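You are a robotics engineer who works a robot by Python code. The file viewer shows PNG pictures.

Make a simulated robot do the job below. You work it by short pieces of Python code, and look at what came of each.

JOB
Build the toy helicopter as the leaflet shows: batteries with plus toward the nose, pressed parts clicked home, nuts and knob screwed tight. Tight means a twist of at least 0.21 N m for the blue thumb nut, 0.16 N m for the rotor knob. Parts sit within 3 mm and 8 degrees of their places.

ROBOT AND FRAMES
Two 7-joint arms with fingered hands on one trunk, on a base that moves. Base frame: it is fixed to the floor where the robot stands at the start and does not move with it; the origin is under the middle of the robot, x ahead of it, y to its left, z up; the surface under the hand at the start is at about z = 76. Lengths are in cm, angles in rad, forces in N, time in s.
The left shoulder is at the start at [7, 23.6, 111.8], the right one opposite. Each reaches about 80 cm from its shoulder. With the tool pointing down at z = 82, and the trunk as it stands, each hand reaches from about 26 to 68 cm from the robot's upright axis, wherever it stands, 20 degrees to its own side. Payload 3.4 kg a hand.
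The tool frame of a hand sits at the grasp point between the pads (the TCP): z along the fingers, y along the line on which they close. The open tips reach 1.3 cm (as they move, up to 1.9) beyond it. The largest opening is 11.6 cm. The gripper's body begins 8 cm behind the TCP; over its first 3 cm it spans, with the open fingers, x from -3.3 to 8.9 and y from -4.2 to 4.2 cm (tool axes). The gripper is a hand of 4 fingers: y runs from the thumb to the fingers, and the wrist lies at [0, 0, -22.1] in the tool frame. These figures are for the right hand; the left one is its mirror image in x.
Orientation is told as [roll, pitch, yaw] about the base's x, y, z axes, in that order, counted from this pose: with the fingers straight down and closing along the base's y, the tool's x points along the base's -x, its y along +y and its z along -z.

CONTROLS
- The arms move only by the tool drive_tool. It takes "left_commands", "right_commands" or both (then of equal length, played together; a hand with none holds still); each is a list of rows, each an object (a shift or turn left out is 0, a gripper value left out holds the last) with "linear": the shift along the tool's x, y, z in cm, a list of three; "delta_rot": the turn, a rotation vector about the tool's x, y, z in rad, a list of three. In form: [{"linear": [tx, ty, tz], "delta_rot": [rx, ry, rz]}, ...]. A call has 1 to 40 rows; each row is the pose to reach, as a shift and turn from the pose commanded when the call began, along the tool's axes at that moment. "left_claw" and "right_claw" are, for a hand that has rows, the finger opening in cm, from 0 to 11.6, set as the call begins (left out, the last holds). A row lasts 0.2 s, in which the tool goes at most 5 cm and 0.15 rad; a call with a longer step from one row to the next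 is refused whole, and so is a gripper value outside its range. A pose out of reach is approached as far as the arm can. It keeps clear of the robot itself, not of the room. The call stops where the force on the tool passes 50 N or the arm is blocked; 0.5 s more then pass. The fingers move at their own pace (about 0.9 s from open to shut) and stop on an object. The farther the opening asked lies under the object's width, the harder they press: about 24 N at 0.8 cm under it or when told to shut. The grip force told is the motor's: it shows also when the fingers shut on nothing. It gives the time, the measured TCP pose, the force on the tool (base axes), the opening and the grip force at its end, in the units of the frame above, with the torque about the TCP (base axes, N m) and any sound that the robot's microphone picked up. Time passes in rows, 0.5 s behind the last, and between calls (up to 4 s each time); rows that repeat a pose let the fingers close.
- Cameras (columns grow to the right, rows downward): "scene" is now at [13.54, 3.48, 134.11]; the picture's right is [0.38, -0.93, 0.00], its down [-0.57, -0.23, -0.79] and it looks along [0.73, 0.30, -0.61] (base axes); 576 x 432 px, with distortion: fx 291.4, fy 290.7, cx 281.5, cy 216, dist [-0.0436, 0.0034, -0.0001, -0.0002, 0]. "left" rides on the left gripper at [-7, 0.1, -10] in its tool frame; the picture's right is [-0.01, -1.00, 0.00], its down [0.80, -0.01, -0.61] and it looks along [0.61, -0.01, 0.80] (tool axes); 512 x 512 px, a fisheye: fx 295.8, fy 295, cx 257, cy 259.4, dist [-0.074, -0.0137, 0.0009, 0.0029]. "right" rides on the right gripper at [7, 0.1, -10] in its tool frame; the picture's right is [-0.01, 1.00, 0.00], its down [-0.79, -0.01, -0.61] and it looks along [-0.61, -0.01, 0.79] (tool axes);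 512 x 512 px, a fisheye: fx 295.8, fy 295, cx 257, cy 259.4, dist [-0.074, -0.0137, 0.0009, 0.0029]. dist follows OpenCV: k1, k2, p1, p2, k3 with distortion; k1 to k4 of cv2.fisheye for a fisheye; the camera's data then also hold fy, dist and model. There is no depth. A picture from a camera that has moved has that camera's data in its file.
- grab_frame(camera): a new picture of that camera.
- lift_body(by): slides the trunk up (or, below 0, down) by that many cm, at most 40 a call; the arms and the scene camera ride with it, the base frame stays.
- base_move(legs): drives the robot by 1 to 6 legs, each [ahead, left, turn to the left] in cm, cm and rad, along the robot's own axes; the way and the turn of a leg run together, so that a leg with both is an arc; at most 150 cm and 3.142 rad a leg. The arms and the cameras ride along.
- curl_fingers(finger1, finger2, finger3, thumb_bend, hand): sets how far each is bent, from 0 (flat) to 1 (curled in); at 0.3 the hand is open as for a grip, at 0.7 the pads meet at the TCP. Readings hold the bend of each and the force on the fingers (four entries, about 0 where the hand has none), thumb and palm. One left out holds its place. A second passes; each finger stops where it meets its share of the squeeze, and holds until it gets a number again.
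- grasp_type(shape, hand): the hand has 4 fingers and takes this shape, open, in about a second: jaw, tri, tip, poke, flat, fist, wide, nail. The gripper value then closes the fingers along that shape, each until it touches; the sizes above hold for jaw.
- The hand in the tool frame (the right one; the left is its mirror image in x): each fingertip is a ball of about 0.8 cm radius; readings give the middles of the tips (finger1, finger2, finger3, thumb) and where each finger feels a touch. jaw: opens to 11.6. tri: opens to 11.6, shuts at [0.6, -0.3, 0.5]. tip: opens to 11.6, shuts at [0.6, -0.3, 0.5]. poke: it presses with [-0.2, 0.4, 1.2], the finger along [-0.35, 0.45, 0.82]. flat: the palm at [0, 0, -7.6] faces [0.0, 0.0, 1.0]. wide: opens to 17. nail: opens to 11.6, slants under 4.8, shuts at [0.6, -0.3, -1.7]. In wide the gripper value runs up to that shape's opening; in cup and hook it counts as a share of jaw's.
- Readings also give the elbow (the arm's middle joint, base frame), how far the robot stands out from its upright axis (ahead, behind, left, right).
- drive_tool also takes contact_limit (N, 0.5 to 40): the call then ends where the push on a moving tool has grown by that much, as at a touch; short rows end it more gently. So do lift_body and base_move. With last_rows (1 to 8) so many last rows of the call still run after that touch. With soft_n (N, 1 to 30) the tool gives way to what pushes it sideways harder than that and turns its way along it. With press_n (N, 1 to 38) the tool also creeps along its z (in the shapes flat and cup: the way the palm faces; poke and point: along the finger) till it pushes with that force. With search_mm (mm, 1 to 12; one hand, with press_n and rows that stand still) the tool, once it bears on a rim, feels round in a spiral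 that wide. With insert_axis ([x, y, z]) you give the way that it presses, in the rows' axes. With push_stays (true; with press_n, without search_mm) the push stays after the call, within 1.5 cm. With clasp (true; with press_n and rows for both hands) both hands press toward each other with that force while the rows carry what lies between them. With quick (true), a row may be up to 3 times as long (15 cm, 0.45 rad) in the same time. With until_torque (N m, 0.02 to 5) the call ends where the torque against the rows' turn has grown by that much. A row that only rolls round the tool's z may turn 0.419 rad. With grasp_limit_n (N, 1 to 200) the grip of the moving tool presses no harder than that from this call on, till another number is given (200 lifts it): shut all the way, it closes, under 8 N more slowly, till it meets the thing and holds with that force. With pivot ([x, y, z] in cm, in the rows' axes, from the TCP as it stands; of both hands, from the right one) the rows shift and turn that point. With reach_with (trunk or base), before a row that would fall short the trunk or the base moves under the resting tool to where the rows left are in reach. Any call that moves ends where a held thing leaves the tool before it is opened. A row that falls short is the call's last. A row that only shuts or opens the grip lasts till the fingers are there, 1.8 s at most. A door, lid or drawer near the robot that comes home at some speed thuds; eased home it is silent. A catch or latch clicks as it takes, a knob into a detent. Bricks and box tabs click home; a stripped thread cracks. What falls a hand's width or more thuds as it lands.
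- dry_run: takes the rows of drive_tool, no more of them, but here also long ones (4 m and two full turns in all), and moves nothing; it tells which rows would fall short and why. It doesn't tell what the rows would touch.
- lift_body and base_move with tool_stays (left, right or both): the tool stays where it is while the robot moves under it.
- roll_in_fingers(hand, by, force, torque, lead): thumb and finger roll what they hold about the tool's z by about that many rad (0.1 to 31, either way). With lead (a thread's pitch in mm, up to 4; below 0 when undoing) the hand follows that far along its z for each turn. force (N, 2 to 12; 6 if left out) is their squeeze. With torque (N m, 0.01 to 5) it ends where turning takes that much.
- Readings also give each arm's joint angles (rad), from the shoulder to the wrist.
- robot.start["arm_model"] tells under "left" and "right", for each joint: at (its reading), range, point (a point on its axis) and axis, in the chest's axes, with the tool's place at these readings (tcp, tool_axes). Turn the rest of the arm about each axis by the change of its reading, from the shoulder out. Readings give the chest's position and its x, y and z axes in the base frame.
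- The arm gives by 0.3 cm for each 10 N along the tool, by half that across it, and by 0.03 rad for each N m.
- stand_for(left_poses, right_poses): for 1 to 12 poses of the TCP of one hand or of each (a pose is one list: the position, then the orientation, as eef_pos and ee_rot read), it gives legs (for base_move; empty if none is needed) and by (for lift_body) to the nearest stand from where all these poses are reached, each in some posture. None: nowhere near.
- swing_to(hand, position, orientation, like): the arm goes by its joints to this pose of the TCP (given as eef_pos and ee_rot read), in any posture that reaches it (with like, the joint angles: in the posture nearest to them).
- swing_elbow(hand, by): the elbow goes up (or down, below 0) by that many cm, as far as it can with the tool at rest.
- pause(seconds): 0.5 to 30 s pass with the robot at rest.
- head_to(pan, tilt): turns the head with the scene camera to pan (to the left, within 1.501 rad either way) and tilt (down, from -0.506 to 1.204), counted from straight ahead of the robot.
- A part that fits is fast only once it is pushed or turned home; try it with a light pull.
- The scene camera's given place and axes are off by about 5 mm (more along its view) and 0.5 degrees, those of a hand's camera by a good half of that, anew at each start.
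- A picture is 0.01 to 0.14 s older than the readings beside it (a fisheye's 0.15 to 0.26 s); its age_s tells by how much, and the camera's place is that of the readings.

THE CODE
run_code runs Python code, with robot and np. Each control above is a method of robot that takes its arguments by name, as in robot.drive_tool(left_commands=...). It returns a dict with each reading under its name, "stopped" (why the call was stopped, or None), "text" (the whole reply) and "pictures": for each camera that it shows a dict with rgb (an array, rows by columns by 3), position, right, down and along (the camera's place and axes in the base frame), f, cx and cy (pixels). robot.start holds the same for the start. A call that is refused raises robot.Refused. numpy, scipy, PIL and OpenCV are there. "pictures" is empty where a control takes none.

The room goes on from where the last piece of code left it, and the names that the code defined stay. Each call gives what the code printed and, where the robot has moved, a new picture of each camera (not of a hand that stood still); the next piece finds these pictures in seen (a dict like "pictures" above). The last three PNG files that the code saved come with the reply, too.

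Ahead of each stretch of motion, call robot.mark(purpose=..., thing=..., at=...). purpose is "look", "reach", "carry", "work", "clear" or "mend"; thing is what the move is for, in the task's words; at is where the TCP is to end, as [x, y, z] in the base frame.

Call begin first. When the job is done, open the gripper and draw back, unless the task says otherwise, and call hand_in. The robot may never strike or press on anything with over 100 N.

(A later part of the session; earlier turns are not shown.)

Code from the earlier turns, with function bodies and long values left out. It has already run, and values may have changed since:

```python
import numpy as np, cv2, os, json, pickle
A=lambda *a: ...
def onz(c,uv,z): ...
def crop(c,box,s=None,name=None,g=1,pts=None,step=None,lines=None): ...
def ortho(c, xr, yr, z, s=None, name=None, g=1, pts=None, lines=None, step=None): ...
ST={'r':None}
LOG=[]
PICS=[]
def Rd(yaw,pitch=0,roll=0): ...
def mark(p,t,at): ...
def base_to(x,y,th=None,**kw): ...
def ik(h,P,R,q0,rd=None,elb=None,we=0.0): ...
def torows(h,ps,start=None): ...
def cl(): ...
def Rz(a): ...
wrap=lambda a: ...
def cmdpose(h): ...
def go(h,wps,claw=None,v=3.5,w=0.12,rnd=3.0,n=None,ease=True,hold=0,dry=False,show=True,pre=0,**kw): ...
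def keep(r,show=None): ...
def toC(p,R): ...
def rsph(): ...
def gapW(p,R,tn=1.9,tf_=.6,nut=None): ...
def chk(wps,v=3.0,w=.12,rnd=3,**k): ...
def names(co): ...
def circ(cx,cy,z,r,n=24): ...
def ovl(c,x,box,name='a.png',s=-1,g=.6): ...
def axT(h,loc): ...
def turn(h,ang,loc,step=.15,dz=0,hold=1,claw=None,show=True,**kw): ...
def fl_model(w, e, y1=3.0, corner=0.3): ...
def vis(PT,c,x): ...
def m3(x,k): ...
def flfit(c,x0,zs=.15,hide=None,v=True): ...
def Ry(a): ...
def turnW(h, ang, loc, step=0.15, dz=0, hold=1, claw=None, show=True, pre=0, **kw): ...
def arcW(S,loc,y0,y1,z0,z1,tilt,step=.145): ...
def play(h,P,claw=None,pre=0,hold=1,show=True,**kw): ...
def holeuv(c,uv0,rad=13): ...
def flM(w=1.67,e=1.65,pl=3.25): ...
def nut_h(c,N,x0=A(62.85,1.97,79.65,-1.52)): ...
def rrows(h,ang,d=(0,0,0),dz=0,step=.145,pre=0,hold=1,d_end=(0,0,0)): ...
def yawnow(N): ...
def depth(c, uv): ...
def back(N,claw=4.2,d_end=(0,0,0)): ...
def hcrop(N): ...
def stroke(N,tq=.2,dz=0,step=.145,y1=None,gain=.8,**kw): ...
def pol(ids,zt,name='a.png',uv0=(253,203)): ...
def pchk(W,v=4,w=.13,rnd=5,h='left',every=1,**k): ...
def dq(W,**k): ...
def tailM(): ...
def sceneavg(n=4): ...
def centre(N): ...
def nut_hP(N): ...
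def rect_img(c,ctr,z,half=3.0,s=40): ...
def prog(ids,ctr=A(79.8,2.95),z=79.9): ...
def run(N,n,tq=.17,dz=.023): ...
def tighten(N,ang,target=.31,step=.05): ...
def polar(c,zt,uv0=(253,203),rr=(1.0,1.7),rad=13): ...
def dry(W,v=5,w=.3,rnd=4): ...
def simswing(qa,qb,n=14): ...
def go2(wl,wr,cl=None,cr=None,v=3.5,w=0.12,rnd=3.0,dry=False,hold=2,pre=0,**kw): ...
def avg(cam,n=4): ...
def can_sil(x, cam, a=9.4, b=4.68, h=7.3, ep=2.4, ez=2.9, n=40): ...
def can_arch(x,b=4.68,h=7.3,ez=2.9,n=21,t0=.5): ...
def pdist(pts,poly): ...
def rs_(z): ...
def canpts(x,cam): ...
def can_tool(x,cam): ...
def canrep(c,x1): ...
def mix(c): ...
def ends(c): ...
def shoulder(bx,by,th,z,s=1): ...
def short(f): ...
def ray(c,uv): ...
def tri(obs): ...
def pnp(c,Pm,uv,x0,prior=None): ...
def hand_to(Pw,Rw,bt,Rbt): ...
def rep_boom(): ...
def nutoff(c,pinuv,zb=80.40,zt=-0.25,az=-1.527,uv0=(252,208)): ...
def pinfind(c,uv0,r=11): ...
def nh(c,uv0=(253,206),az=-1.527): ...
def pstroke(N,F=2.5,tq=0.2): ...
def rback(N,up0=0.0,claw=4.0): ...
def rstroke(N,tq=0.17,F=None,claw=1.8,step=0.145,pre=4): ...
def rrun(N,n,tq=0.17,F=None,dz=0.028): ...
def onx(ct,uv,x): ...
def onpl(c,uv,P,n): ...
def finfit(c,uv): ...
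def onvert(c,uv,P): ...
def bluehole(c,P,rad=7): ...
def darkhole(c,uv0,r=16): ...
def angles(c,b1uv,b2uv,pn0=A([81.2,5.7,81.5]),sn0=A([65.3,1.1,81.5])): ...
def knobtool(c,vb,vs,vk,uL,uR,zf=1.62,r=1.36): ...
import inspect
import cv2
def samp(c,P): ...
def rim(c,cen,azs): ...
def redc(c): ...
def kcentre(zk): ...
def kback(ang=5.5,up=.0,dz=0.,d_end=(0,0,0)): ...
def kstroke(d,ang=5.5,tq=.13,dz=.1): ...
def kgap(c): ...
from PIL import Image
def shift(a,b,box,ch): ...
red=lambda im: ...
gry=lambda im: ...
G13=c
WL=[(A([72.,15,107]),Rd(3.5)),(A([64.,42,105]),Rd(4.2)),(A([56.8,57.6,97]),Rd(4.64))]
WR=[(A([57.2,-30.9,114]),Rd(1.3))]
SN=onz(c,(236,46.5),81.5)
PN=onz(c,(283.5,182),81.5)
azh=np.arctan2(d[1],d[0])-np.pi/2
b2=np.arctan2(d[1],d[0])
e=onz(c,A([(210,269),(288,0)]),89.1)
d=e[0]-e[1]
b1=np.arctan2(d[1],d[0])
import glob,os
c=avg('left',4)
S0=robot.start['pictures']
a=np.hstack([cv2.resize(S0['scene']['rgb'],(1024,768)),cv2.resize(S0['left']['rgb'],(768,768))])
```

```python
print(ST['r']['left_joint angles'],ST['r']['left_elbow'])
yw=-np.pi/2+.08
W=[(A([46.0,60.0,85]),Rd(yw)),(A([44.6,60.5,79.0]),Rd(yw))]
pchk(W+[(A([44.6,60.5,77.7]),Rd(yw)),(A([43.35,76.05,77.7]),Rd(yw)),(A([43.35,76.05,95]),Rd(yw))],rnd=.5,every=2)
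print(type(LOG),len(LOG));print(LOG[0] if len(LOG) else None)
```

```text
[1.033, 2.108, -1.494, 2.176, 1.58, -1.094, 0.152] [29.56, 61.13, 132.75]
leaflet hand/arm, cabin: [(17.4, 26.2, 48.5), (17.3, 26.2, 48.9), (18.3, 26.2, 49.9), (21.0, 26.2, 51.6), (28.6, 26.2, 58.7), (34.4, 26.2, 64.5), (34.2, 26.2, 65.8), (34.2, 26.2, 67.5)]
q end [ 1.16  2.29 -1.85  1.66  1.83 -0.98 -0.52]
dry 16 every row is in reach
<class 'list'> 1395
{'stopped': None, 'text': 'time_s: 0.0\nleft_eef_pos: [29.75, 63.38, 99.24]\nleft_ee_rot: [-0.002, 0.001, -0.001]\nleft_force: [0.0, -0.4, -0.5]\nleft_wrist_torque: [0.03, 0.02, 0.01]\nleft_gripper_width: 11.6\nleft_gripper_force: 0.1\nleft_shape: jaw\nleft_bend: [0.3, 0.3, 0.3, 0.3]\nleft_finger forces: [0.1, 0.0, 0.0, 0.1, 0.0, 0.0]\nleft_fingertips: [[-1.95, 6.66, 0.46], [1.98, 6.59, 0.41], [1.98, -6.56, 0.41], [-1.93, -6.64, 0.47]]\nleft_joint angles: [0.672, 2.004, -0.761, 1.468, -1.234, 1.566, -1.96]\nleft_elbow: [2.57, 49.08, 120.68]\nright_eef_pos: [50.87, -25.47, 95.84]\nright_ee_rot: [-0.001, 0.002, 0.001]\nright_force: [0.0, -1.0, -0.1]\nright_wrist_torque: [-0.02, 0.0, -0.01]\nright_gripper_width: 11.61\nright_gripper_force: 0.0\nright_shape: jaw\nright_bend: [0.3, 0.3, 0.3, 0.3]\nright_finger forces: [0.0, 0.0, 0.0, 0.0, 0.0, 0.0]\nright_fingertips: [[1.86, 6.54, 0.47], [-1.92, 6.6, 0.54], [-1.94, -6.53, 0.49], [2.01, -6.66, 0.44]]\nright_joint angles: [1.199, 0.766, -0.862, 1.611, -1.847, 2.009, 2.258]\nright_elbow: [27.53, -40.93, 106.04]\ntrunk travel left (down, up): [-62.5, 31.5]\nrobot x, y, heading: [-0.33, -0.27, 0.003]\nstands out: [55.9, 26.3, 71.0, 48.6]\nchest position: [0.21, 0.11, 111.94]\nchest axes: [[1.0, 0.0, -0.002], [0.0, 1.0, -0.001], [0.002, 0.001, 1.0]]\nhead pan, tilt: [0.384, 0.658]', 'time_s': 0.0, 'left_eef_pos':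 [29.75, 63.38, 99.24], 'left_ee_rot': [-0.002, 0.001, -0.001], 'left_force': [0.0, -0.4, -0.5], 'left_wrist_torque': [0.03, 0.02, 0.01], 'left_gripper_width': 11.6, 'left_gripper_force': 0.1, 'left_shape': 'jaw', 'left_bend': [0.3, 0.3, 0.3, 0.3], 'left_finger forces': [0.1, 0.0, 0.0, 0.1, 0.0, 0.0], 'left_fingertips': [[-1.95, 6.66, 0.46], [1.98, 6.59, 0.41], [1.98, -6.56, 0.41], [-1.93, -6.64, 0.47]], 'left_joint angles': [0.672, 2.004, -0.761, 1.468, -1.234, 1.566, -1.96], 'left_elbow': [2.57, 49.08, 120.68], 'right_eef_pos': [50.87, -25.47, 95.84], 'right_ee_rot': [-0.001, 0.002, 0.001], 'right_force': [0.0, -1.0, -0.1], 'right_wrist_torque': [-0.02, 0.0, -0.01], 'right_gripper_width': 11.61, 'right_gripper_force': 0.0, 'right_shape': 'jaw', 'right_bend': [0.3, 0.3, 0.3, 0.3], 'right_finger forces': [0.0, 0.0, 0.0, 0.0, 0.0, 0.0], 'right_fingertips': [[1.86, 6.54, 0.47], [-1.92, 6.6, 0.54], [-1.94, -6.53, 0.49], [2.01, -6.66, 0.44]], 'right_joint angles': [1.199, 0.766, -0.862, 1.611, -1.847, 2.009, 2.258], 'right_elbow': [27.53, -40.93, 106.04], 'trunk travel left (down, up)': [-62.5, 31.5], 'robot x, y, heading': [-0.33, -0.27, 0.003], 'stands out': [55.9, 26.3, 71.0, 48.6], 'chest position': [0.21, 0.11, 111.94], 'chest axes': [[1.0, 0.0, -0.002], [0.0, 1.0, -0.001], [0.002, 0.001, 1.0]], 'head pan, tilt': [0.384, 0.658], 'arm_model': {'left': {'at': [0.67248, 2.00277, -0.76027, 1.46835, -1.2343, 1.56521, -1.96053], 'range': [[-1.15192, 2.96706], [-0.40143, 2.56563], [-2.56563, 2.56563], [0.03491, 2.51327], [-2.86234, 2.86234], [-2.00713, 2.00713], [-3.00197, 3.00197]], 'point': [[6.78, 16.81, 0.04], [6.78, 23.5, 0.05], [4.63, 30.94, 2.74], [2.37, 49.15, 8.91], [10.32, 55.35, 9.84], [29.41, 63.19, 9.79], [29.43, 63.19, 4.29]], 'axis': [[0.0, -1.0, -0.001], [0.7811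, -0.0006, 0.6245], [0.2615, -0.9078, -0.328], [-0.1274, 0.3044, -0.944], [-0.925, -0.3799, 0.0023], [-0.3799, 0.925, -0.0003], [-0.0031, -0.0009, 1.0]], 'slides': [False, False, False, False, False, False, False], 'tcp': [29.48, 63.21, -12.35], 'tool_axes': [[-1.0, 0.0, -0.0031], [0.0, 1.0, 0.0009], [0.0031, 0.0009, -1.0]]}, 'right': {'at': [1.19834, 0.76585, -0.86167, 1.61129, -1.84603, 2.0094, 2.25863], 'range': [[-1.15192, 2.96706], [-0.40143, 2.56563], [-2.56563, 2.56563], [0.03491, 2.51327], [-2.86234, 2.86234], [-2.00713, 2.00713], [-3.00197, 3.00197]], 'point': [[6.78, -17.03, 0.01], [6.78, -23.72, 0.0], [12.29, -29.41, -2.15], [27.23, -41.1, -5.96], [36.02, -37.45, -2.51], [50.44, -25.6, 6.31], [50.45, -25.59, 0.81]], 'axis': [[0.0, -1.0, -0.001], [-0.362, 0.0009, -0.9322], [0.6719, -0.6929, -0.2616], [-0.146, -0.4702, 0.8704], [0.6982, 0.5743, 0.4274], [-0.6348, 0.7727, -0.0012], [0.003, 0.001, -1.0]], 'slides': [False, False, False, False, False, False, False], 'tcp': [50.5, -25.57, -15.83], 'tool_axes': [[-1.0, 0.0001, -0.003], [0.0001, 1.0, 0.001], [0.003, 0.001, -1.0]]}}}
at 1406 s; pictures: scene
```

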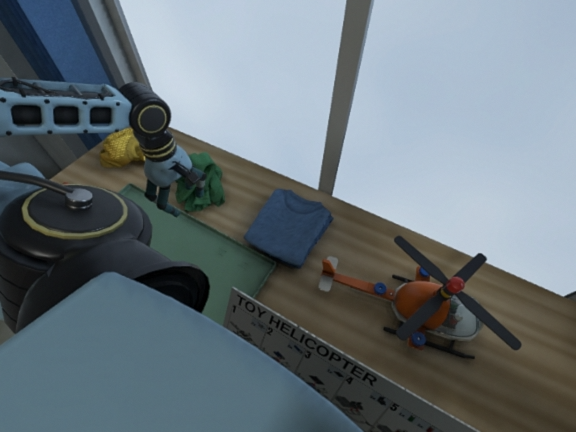

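```python
P0=A([44.3,65.0,78.6]);u_=A([-.08,.997,0])
W=[(A([45.5,64.0,85]),Rd(yw)),(P0,Rd(yw))]
pchk(W+[(P0+A([0,0,-.9]),Rd(yw)),(P0+A([0,0,-.9])+u_*16,Rd(yw)),(P0+A([0,0,16])+u_*16,Rd(yw))],rnd=.5,every=3)
mark('reach','tray (to slide it back)',[44.3,65,77.8])
r=go('left',W,claw=7.0,v=3.2,hold=1,show=False)
r=keep(robot.drive_tool(left_commands=[dict(linear=[0,0,.2*(i+1)]) for i in range(7)],contact_limit=3),'both')
c=avg('left',3);G15=c
sc=avg('scene',4);SC1=sc
```

```text
leaflet hand/arm, cabin: [(17.8, 26.2, 49.0), (20.9, 26.2, 52.4), (24.7, 26.2, 55.0), (36.5, 26.2, 66.2), (39.1, 26.2, 70.2), (39.2, 26.2, 72.2)]
q end [ 0.85  2.15 -1.79  1.41  2.23 -0.88 -0.8 ]
dry 16 every row is in reach
t 1410.3 | base [25.26, 12.3, -0.148] chest z 126.68 | STOP: stopped in row 7 (left hand): the force on the tool changed by as much as was asked; the commanded pose now li
  left [44.37, 65.18, 77.63] [-0.002, 0.002, -1.491] F [-0.1, 1.2, 1.3] T [0.02, -0.05, 0.01] w 6.93 gf 0.0 ff [0.0, 0.9, 0.1, 0.0, 0.0, 0.0] tip
  right [57.11, -30.64, 114.16] [0.004, 0.005, 1.293] F [0.5, 0.8, 0.0] T [0.0, 0.0, 0.0] w 11.59 gf 0.1 ff [0.0, 0.0, 0.0, 0.0, 0.0, 0.1] jaw
  > left_touch: [-, [1.85, 4.67, 1.37], -, -]
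at 1410 s; pictures: scene, left
```

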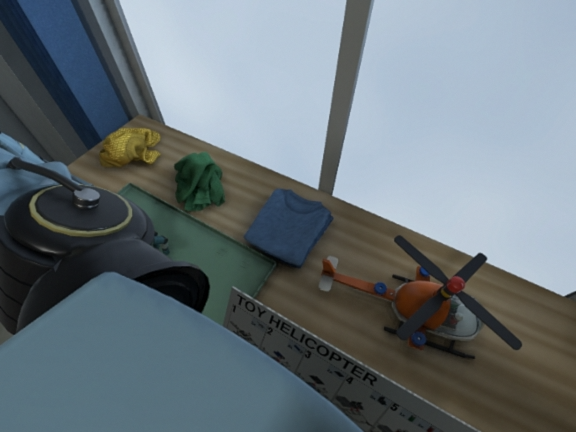

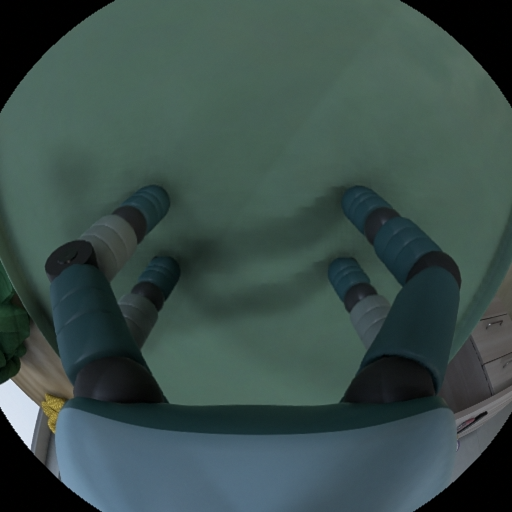

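```python
p,R=cmdpose('left')
mark('work','tray (slide it back to its place)',(p+u_*15.6).tolist())
n=20;sv=[0,0,0,0]+[(1-np.cos(np.pi*(i+1)/n))/2 for i in range(n)]+[1]
rows=[dict(linear=(R.T@(u_*15.7*s_)).tolist()) for s_ in sv]
r=keep(robot.drive_tool(left_commands=rows,press_n=12),'both')
print(r['stopped'],[l for l in r['text'].split('\n') if 'heard' in l])
sc=avg('scene',4);SC2=sc;c=avg('left',3)
a=np.hstack([cv2.resize(s_['rgb'][140:320,80:320],None,fx=4,fy=4,interpolation=cv2.INTER_CUBIC) for s_ in (SC1,SC2)]);Image.fromarray((255*(a/255.)**.7).astype(np.uint8)).save('k0.png')
```

```text
t 1415.0 | base [25.26, 12.3, -0.148] chest z 126.69 
  left [43.28, 78.75, 77.79] [0.002, 0.003, -1.489] F [0.7, -3.9, 10.6] T [-0.09, -0.05, 0.0] w 6.85 gf 0.0 ff [5.4, 0.1, 4.8, 0.0, 0.3, 0.0] tip
  right [56.97, -30.79, 114.05] [0.004, 0.003, 1.293] F [0.8, 0.2, -0.3] T [-0.02, -0.01, 0.02] w 11.59 gf 0.1 ff [0.0, 0.0, 0.0, 0.1, 0.0, 0.0] jaw
  > left_touch: [[-1.85, 4.69, 1.37], -, [1.85, -4.67, 1.2], -]
  > left hand out of reach, approached as far as the arm can: row 20 (row 20: joint 3, 5 at its end (1 is at the shoulder); short by 0.3 cm and 0.0 rad)
None []
at 1415 s; pictures: scene, left, k0.png
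```

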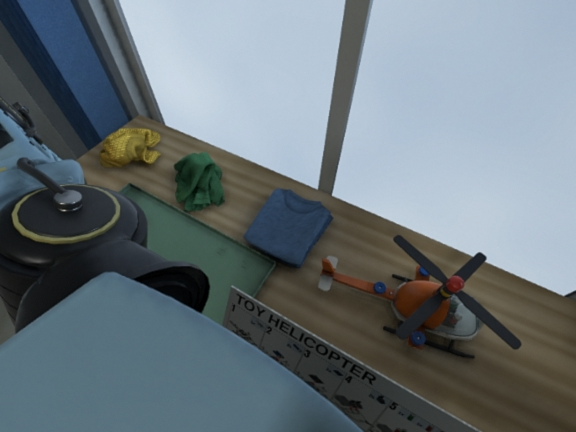

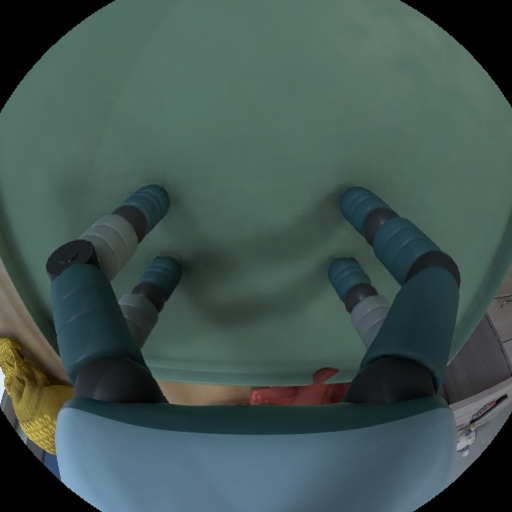

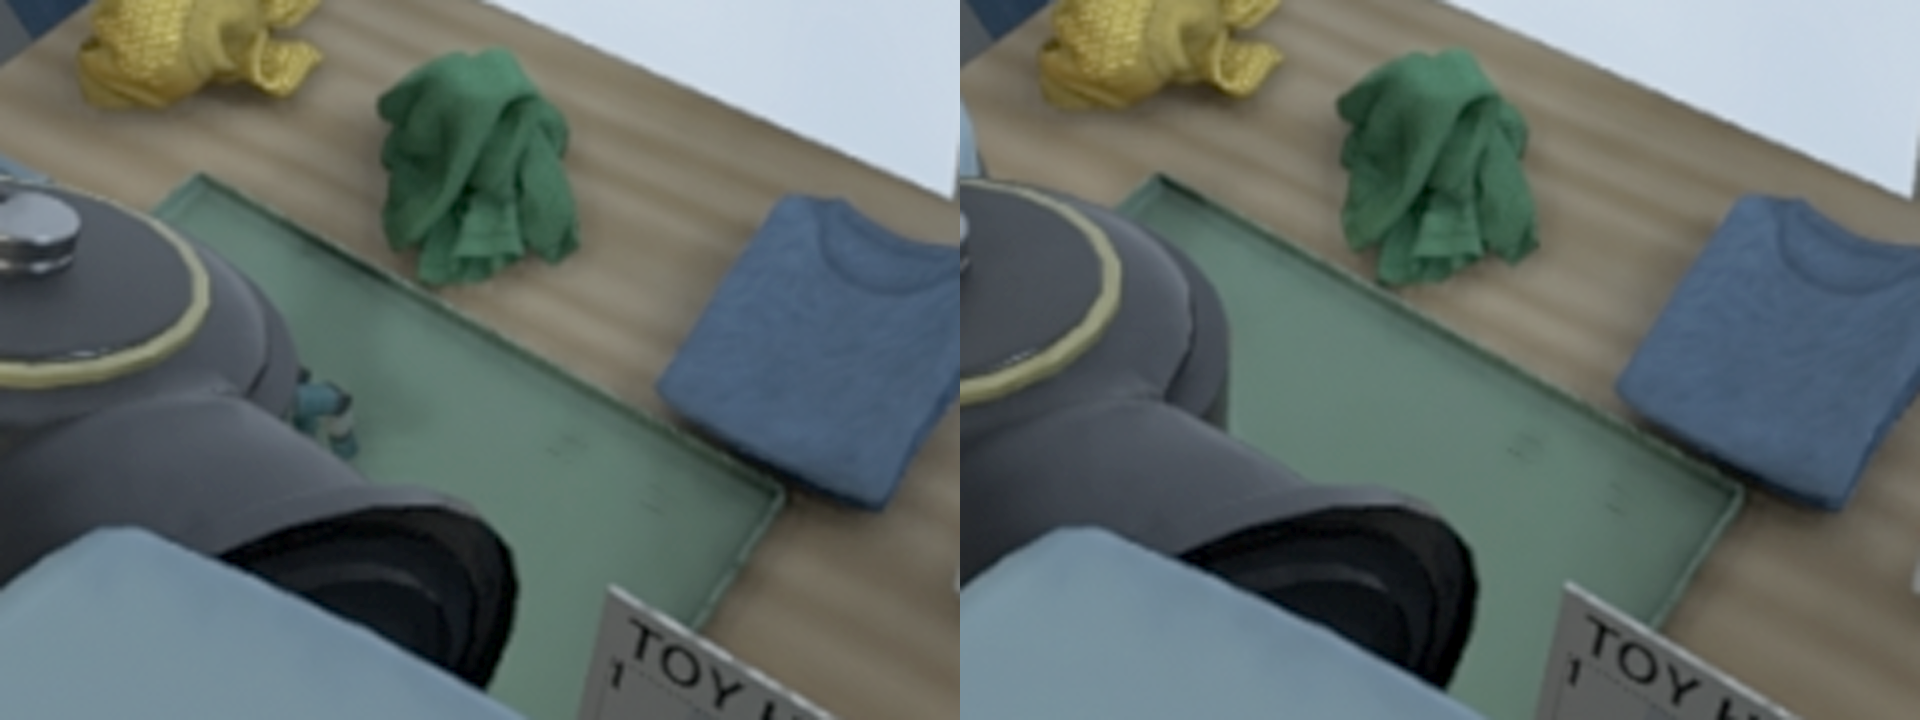

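```python
print(ST['r']['text'])
ps=[[43.1,80.0,80,0,0,yw],[42.6,88,77.9,0,0,yw],[41.3,103.8,77.9,0,0,yw],[41.6,101.0,92,0,0,yw]]
print(robot.stand_for(left_poses=ps)['text'])
bs=[(e['time_s'],e['robot x, y, heading']) for e in LOG if 'robot x, y, heading' in e]
out=[];
for t_,b_ in bs:
    if not out or np.abs(A(b_)-A(out[-1][1])).max()>.5: out.append((t_,b_))
print(out)
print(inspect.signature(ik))
```

```text
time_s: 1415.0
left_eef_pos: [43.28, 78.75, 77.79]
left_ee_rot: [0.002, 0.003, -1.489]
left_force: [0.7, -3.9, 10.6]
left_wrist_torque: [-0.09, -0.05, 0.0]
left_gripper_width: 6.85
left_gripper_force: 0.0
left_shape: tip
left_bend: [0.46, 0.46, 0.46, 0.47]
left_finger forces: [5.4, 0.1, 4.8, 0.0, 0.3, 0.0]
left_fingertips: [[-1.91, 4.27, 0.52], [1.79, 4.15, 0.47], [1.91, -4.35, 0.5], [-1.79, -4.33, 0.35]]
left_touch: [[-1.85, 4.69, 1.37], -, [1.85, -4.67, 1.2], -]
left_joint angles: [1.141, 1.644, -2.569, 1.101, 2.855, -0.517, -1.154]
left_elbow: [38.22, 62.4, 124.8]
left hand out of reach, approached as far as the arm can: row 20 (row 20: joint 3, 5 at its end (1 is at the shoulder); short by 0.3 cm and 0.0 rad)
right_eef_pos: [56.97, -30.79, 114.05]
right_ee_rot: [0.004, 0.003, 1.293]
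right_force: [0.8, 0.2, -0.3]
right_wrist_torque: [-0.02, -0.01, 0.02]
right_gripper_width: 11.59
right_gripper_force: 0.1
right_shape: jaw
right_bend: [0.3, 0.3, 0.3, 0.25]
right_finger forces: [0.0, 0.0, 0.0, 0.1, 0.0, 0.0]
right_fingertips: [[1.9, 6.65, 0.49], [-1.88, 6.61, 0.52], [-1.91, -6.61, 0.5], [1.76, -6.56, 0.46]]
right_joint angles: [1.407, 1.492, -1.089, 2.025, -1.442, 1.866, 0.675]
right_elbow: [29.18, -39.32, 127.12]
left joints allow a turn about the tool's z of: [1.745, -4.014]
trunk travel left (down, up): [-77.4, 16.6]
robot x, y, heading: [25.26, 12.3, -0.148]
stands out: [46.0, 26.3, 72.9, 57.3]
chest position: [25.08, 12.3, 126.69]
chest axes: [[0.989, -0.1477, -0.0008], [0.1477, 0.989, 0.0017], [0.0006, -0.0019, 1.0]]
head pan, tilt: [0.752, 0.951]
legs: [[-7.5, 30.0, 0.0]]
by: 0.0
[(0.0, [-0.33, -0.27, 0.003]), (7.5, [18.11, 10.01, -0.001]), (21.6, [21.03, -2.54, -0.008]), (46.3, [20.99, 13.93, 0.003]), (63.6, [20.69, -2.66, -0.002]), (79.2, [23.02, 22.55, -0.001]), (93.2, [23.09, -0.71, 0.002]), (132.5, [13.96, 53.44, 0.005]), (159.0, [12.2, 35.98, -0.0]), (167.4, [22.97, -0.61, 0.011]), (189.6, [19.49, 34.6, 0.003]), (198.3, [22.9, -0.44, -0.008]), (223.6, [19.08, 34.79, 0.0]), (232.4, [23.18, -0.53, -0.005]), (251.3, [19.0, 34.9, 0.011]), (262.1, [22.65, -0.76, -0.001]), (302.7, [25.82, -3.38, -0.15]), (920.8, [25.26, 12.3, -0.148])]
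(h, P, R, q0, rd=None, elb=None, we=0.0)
at 1415 s; pictures: scene
```

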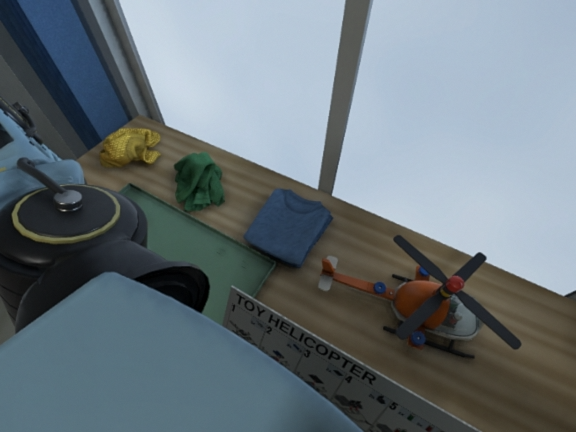

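```python
B0=A(ST['r']['robot x, y, heading'])
def rel(B,p,R):
    Q=Rz(B0[2]-B[2]);return A([B0[0],B0[1],0])+Q@(A(p)-A([B[0],B[1],0])),Q@R
p,R=cmdpose('left');print(p)
for B1 in (A([14,44,.1]),A([15,42,.2]),A([17,40,0.]),A([13,47,0.])):
    ph=A([43.2,79.5,81.0])
    P=[(ph,Rd(yw))]+[rel(B0+(B1-B0)*s_,ph,Rd(yw)) for s_ in np.linspace(0,1,13)[1:]]
    P+=[rel(B1,A([42.6,87,78.1])+u_*s_,Rd(yw)) for s_ in np.linspace(0,17.5,8)]+[rel(B1,A([41.5,101,78.1+z]),Rd(yw)) for z in (4,8,12,16)]
    r=robot.dry_run(left_commands=torows('left',P,(p,R)));print(B1,r['text'][:400])
```

```text
[43.398 78.741 77.408]
[14.  44.   0.1] every row is in reach
left fingertips at the last pose, as now bent (base frame): [[69.8, 58.6, 93.3], [70.3, 62.3, 93.4], [61.9, 63.7, 93.4], [61.3, 60.1, 93.5]]
[15.  42.   0.2] every row is in reach
left fingertips at the last pose, as now bent (base frame): [[73.9, 56.1, 93.3], [74.8, 59.8, 93.4], [66.6, 62.1, 93.3], [65.6, 58.5, 93.4]]
[17. 40.  0.] every row is in reach
left fingertips at the last pose, as now bent (base frame): [[62.6, 67.2, 93.4], [62.8, 71.0, 93.5], [54.3, 71.5, 93.4], [54.0, 67.8, 93.5]]
[13. 47.  0.] every row is in reach
left fingertips at the last pose, as now bent (base frame): [[65.5, 59.7, 93.3], [65.7, 63.5, 93.4], [57.2, 64.0, 93.4], [57.0, 60.3, 93.5]]
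at 1415 s; pictures: scene
```

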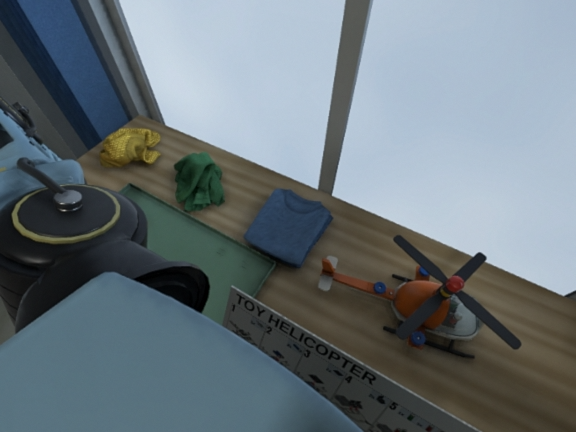

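```python
mark('reach','tray rim (to slide the tray back)',[42.6,87,78.2])
r=go('left',[(A([43.3,78.0,81.5]),Rd(yw))],v=1.8,hold=0,show=False)
print(r['left_eef_pos'],r['stopped'])
r=base_to(17,40,0.,tool_stays='left')
print(ST['r']['text'])
```

```text
[43.24, 78.3, 81.46] None
t 1423.1 | base [14.61, 39.59, -0.003] chest z 126.71 
  left [43.16, 78.63, 81.38] [-0.003, 0.005, -1.488] F [-0.1, -0.2, -0.7] T [0.01, 0.05, 0.0] w 6.9 gf 0.0 ff [0.1, 0.1, 0.1, 0.1, 0.1, 0.0] tip
  right [52.86, 1.97, 114.11] [0.002, 0.006, 1.443] F [-0.3, -0.1, -0.6] T [-0.02, 0.0, 0.02] w 11.59 gf 0.2 ff [0.0, 0.0, 0.0, 0.0, 0.1, 0.1] jaw
time_s: 1423.1
left_eef_pos: [43.16, 78.63, 81.38]
left_ee_rot: [-0.003, 0.005, -1.488]
left_force: [-0.1, -0.2, -0.7]
left_wrist_torque: [0.01, 0.05, 0.0]
left_gripper_width: 6.9
left_gripper_force: 0.0
left_shape: tip
left_bend: [0.46, 0.46, 0.46, 0.47]
left_finger forces: [0.1, 0.1, 0.1, 0.1, 0.1, 0.0]
left_fingertips: [[-1.91, 4.46, 0.55], [1.91, 4.28, 0.41], [1.91, -4.35, 0.5], [-1.79, -4.33, 0.35]]
left_joint angles: [0.66, 1.545, -1.484, 2.053, 1.086, -0.881, 0.77]
left_elbow: [24.26, 90.74, 124.29]
right_eef_pos: [52.86, 1.97, 114.11]
right_ee_rot: [0.002, 0.006, 1.443]
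right_force: [-0.3, -0.1, -0.6]
right_wrist_torque: [-0.02, 0.0, 0.02]
right_gripper_width: 11.59
right_gripper_force: 0.2
right_shape: jaw
right_bend: [0.3, 0.3, 0.3, 0.25]
right_finger forces: [0.0, 0.0, 0.0, 0.0, 0.1, 0.1]
right_fingertips: [[1.9, 6.65, 0.49], [-1.88, 6.61, 0.52], [-1.91, -6.61, 0.5], [1.92, -6.64, 0.43]]
right_joint angles: [1.407, 1.494, -1.087, 2.026, -1.442, 1.866, 0.675]
right_elbow: [26.39, -11.0, 127.3]
trunk travel left (down, up): [-77.4, 16.6]
robot x, y, heading: [14.61, 39.59, -0.003]
stands out: [46.0, 26.3, 57.1, 57.1]
chest position: [14.87, 39.95, 126.71]
chest axes: [[1.0, -0.0008, -0.0013], [0.0008, 1.0, -0.0001], [0.0013, 0.0001, 1.0]]
head pan, tilt: [0.752, 0.951]
at 1423 s; pictures: scene, right, left
```

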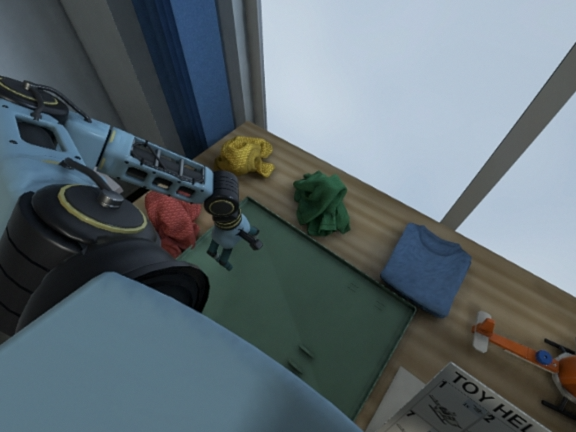

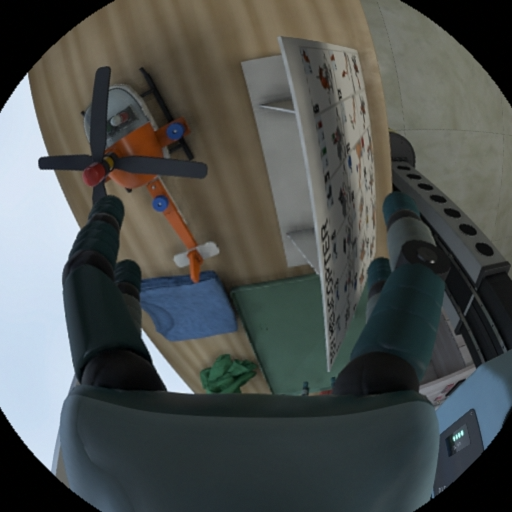

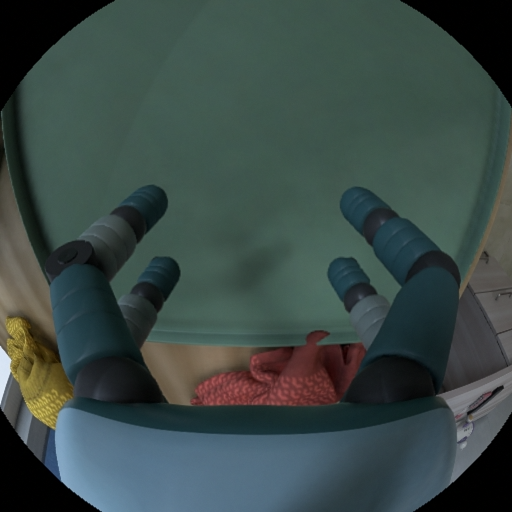

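```python
c=avg('left',4);sc=avg('scene',4);SC3=sc
crop(c,(100,300,400,380),s=5,step=10,name='k0.png',g=.7)
crop(sc,(190,180,440,430),s=4,step=10,name='k1.png',g=.7)
print(onz(c,A([(170,331),(250,334),(330,333)]),77.7).round(2),onz(c,A([(170,343),(250,346),(330,344)]),76.5).round(2))
print(onz(sc,A([(246.5,197),(415,308),(355,421)]),77.7).round(2))
```

```text
[[49.07 89.85 77.7 ]
 [42.77 89.39 77.7 ]
 [36.49 89.   77.7 ]] [[49.78 93.31 76.5 ]
 [42.54 92.73 76.5 ]
 [35.36 92.19 76.5 ]]
[[59.19 91.23 77.7 ]
 [63.23 36.68 77.7 ]
 [34.87 34.19 77.7 ]]
at 1423 s; pictures: k0.png, k1.png
```

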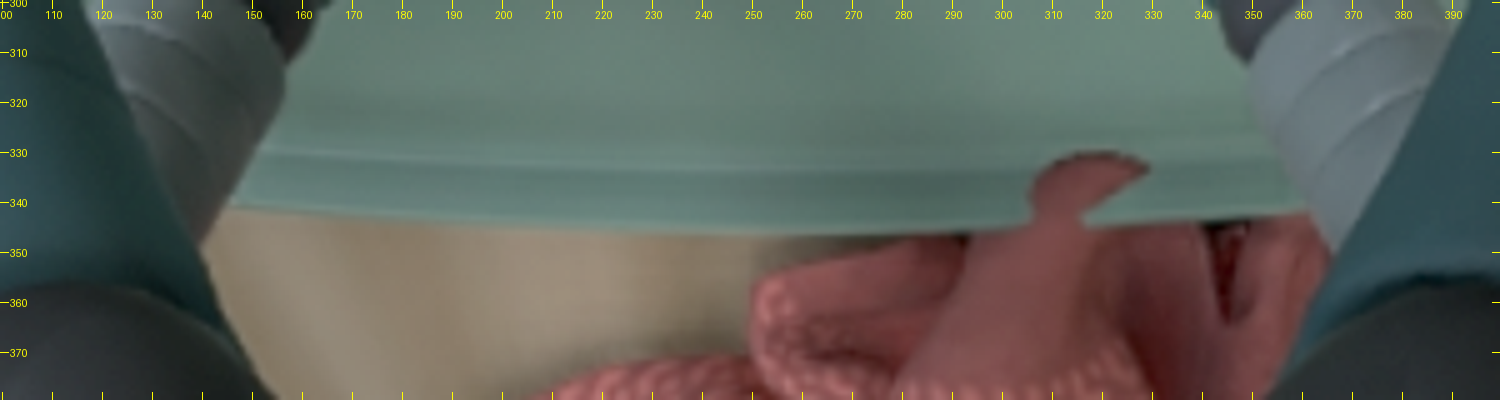

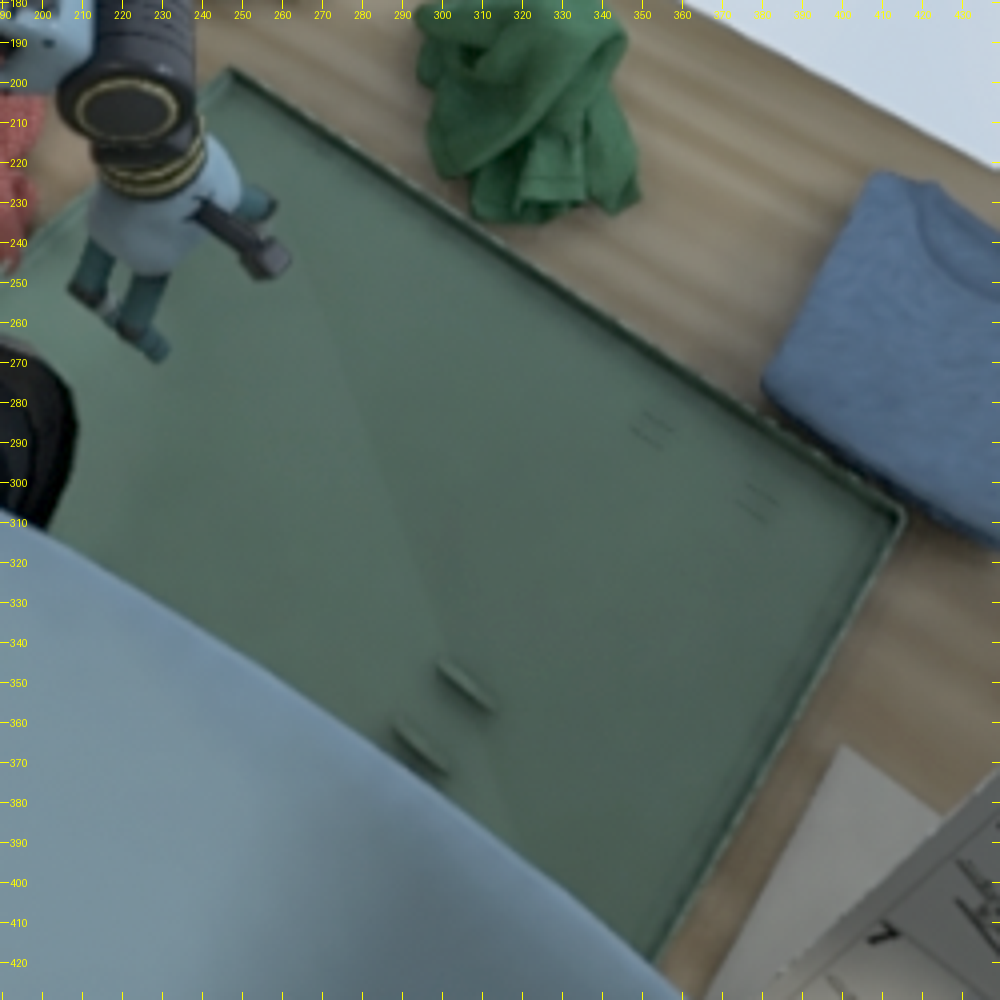

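```python
r=go('left',[(A([43.0,83.5,78.6]),Rd(yw)),(A([42.8,86.5,77.85]),Rd(yw))],v=2,rnd=2,hold=0,show=False,contact_limit=8)
print(r['left_eef_pos'],r['stopped'],r['left_force'],r['left_finger forces'])
if not r['stopped']:
    mark('work','tray (slide it back to its place)',[41.4,104,77.85])
    r=go('left',[(A([41.4,104.0,77.85]),Rd(yw))],v=.9,hold=1,contact_limit=10)
sc=avg('scene',4);SC4=sc;c=avg('left',3)
crop(sc,(160,140,440,420),s=4,step=10,name='k1.png',g=.7)
```

```text
[42.59, 86.79, 77.77] None [0.0, 0.6, -0.1] [0.0, 0.0, 0.0, 0.0, 0.1, 0.0]
t 1434.8 | base [14.61, 39.59, -0.003] chest z 126.71 
  left [41.42, 104.12, 77.72] [0.0, -0.005, -1.49] F [-0.5, -2.0, 0.8] T [0.02, -0.05, -0.02] w 6.89 gf 0.0 ff [0.0, 1.2, 1.1, 0.0, 0.0, 0.0] tip
    tips [[-1.91, 4.46, 0.55], [1.91, 4.28, 0.41], [1.91, -4.35, 0.5], [-1.79, -4.33, 0.35]] q [0.532, 1.459, -1.457, 1.082, 2.026, -0.73, -0.511] elb [25.07, 90.73, 121.85]
  > left_touch: [-, [2.59, 4.47, 0.17], [2.64, -4.31, 0.26], -]
at 1435 s; pictures: scene, left, k1.png
```

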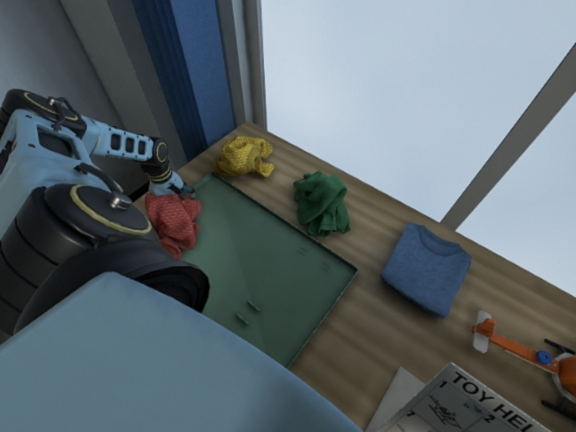

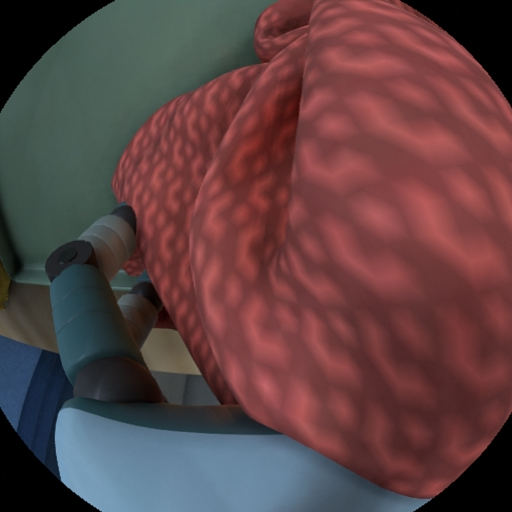

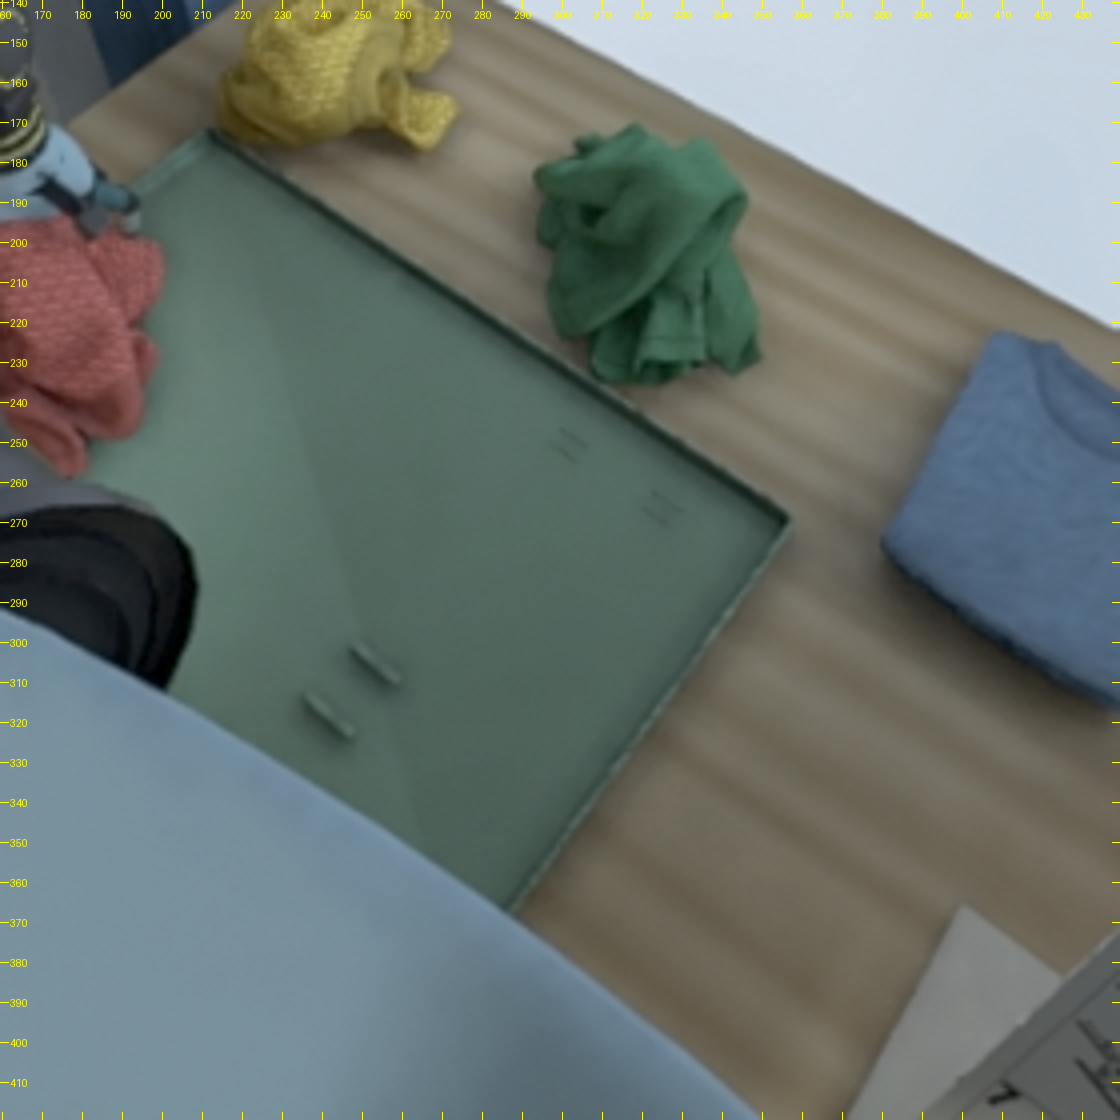

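```python
print('now',onz(SC4,A([(212,172),(357,269.5),(287,367)]),77.7).round(1))
s0=PICS[0] if PICS[0]['cam']=='scene' else [p_ for p_ in PICS[:3] if p_['cam']=='scene'][0]
print('start',onz(s0,A([(333/1.7778,414/1.7778),(184/1.7778,594/1.7778)]),77.7).round(1))
q=onz(SC4,A([(212,172),(357,269.5)]),77.7)
if np.linalg.norm(q[1,:2]-A([62.4,53.4]))<2.5:
    mark('clear','tray',[40,85,104])
    W=[(A([41.5,103.3,82]),Rd(yw)),(A([41.5,100,94]),Rd(yw)),(A([42,84,104]),Rd(yw))]
    rr=go('left',W,dry=True)
    r=go('left',W,claw=11.6,v=3,rnd=4,hold=1)
```

```text
now [[ 58.7 107.2  77.7]
 [ 62.1  52.8  77.7]
 [ 33.   50.6  77.7]]
start [[62.8 53.4 77.7]
 [29.1 50.2 77.7]]
dry 12 every row is in reach
t 1438.1 | base [14.61, 39.59, -0.003] chest z 126.75 
  left [41.96, 84.07, 103.82] [0.003, 0.002, -1.487] F [-0.1, 0.3, -0.2] T [0.03, -0.02, 0.0] w 11.55 gf 0.0 ff [0.0, 0.0, 0.0, 0.0, 0.0, 0.0] tip
    tips [[-1.91, 6.48, 0.36], [1.93, 6.63, 0.5], [1.88, -6.52, 0.45], [-1.85, -6.66, 0.44]] q [0.744, 2.176, -1.023, 2.313, 1.787, -1.154, 0.3] elb [13.71, 87.32, 137.85]
at 1438 s; pictures: scene, left
```

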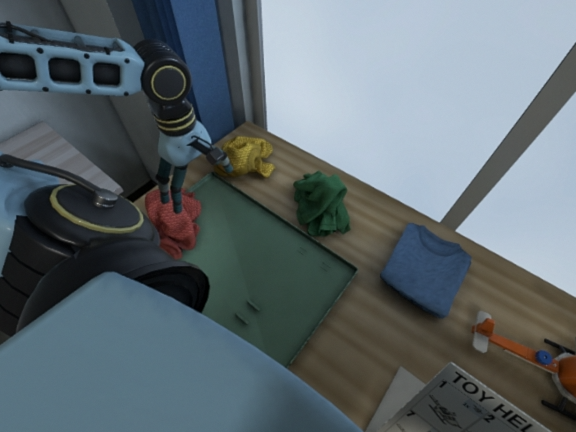

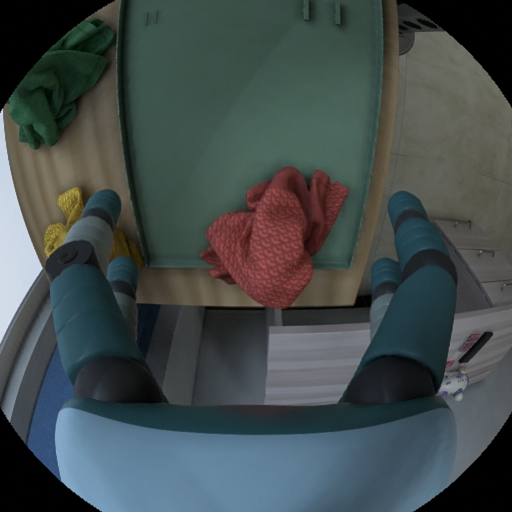

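```python
c=avg('right',8)
crop(c,(30,55,240,295),s=4,name='k0.png',g=.7)
crop(G13,(60,0,480,280),s=3,name='k1.png',g=.6)
import os
print([(f,Image.open(f).size) for f in ('l0.png','l3.png','l4.png','17.png','21.png','35.png','36.png')])
ims=[Image.open(f).convert('RGB') for f in ('l3.png','l4.png')]
H=700;ims=[im.resize((int(im.width*H/im.height),H)) for im in ims]
Image.fromarray(np.hstack([np.array(im) for im in ims])).save('k2.png')
```

```text
[('l0.png', (1484, 1085)), ('l3.png', (1484, 1085)), ('l4.png', (1484, 1085)), ('17.png', (1050, 930)), ('21.png', (1050, 930)), ('35.png', (520, 720)), ('36.png', (520, 720))]
at 1438 s; pictures: k0.png, k1.png, k2.png
```

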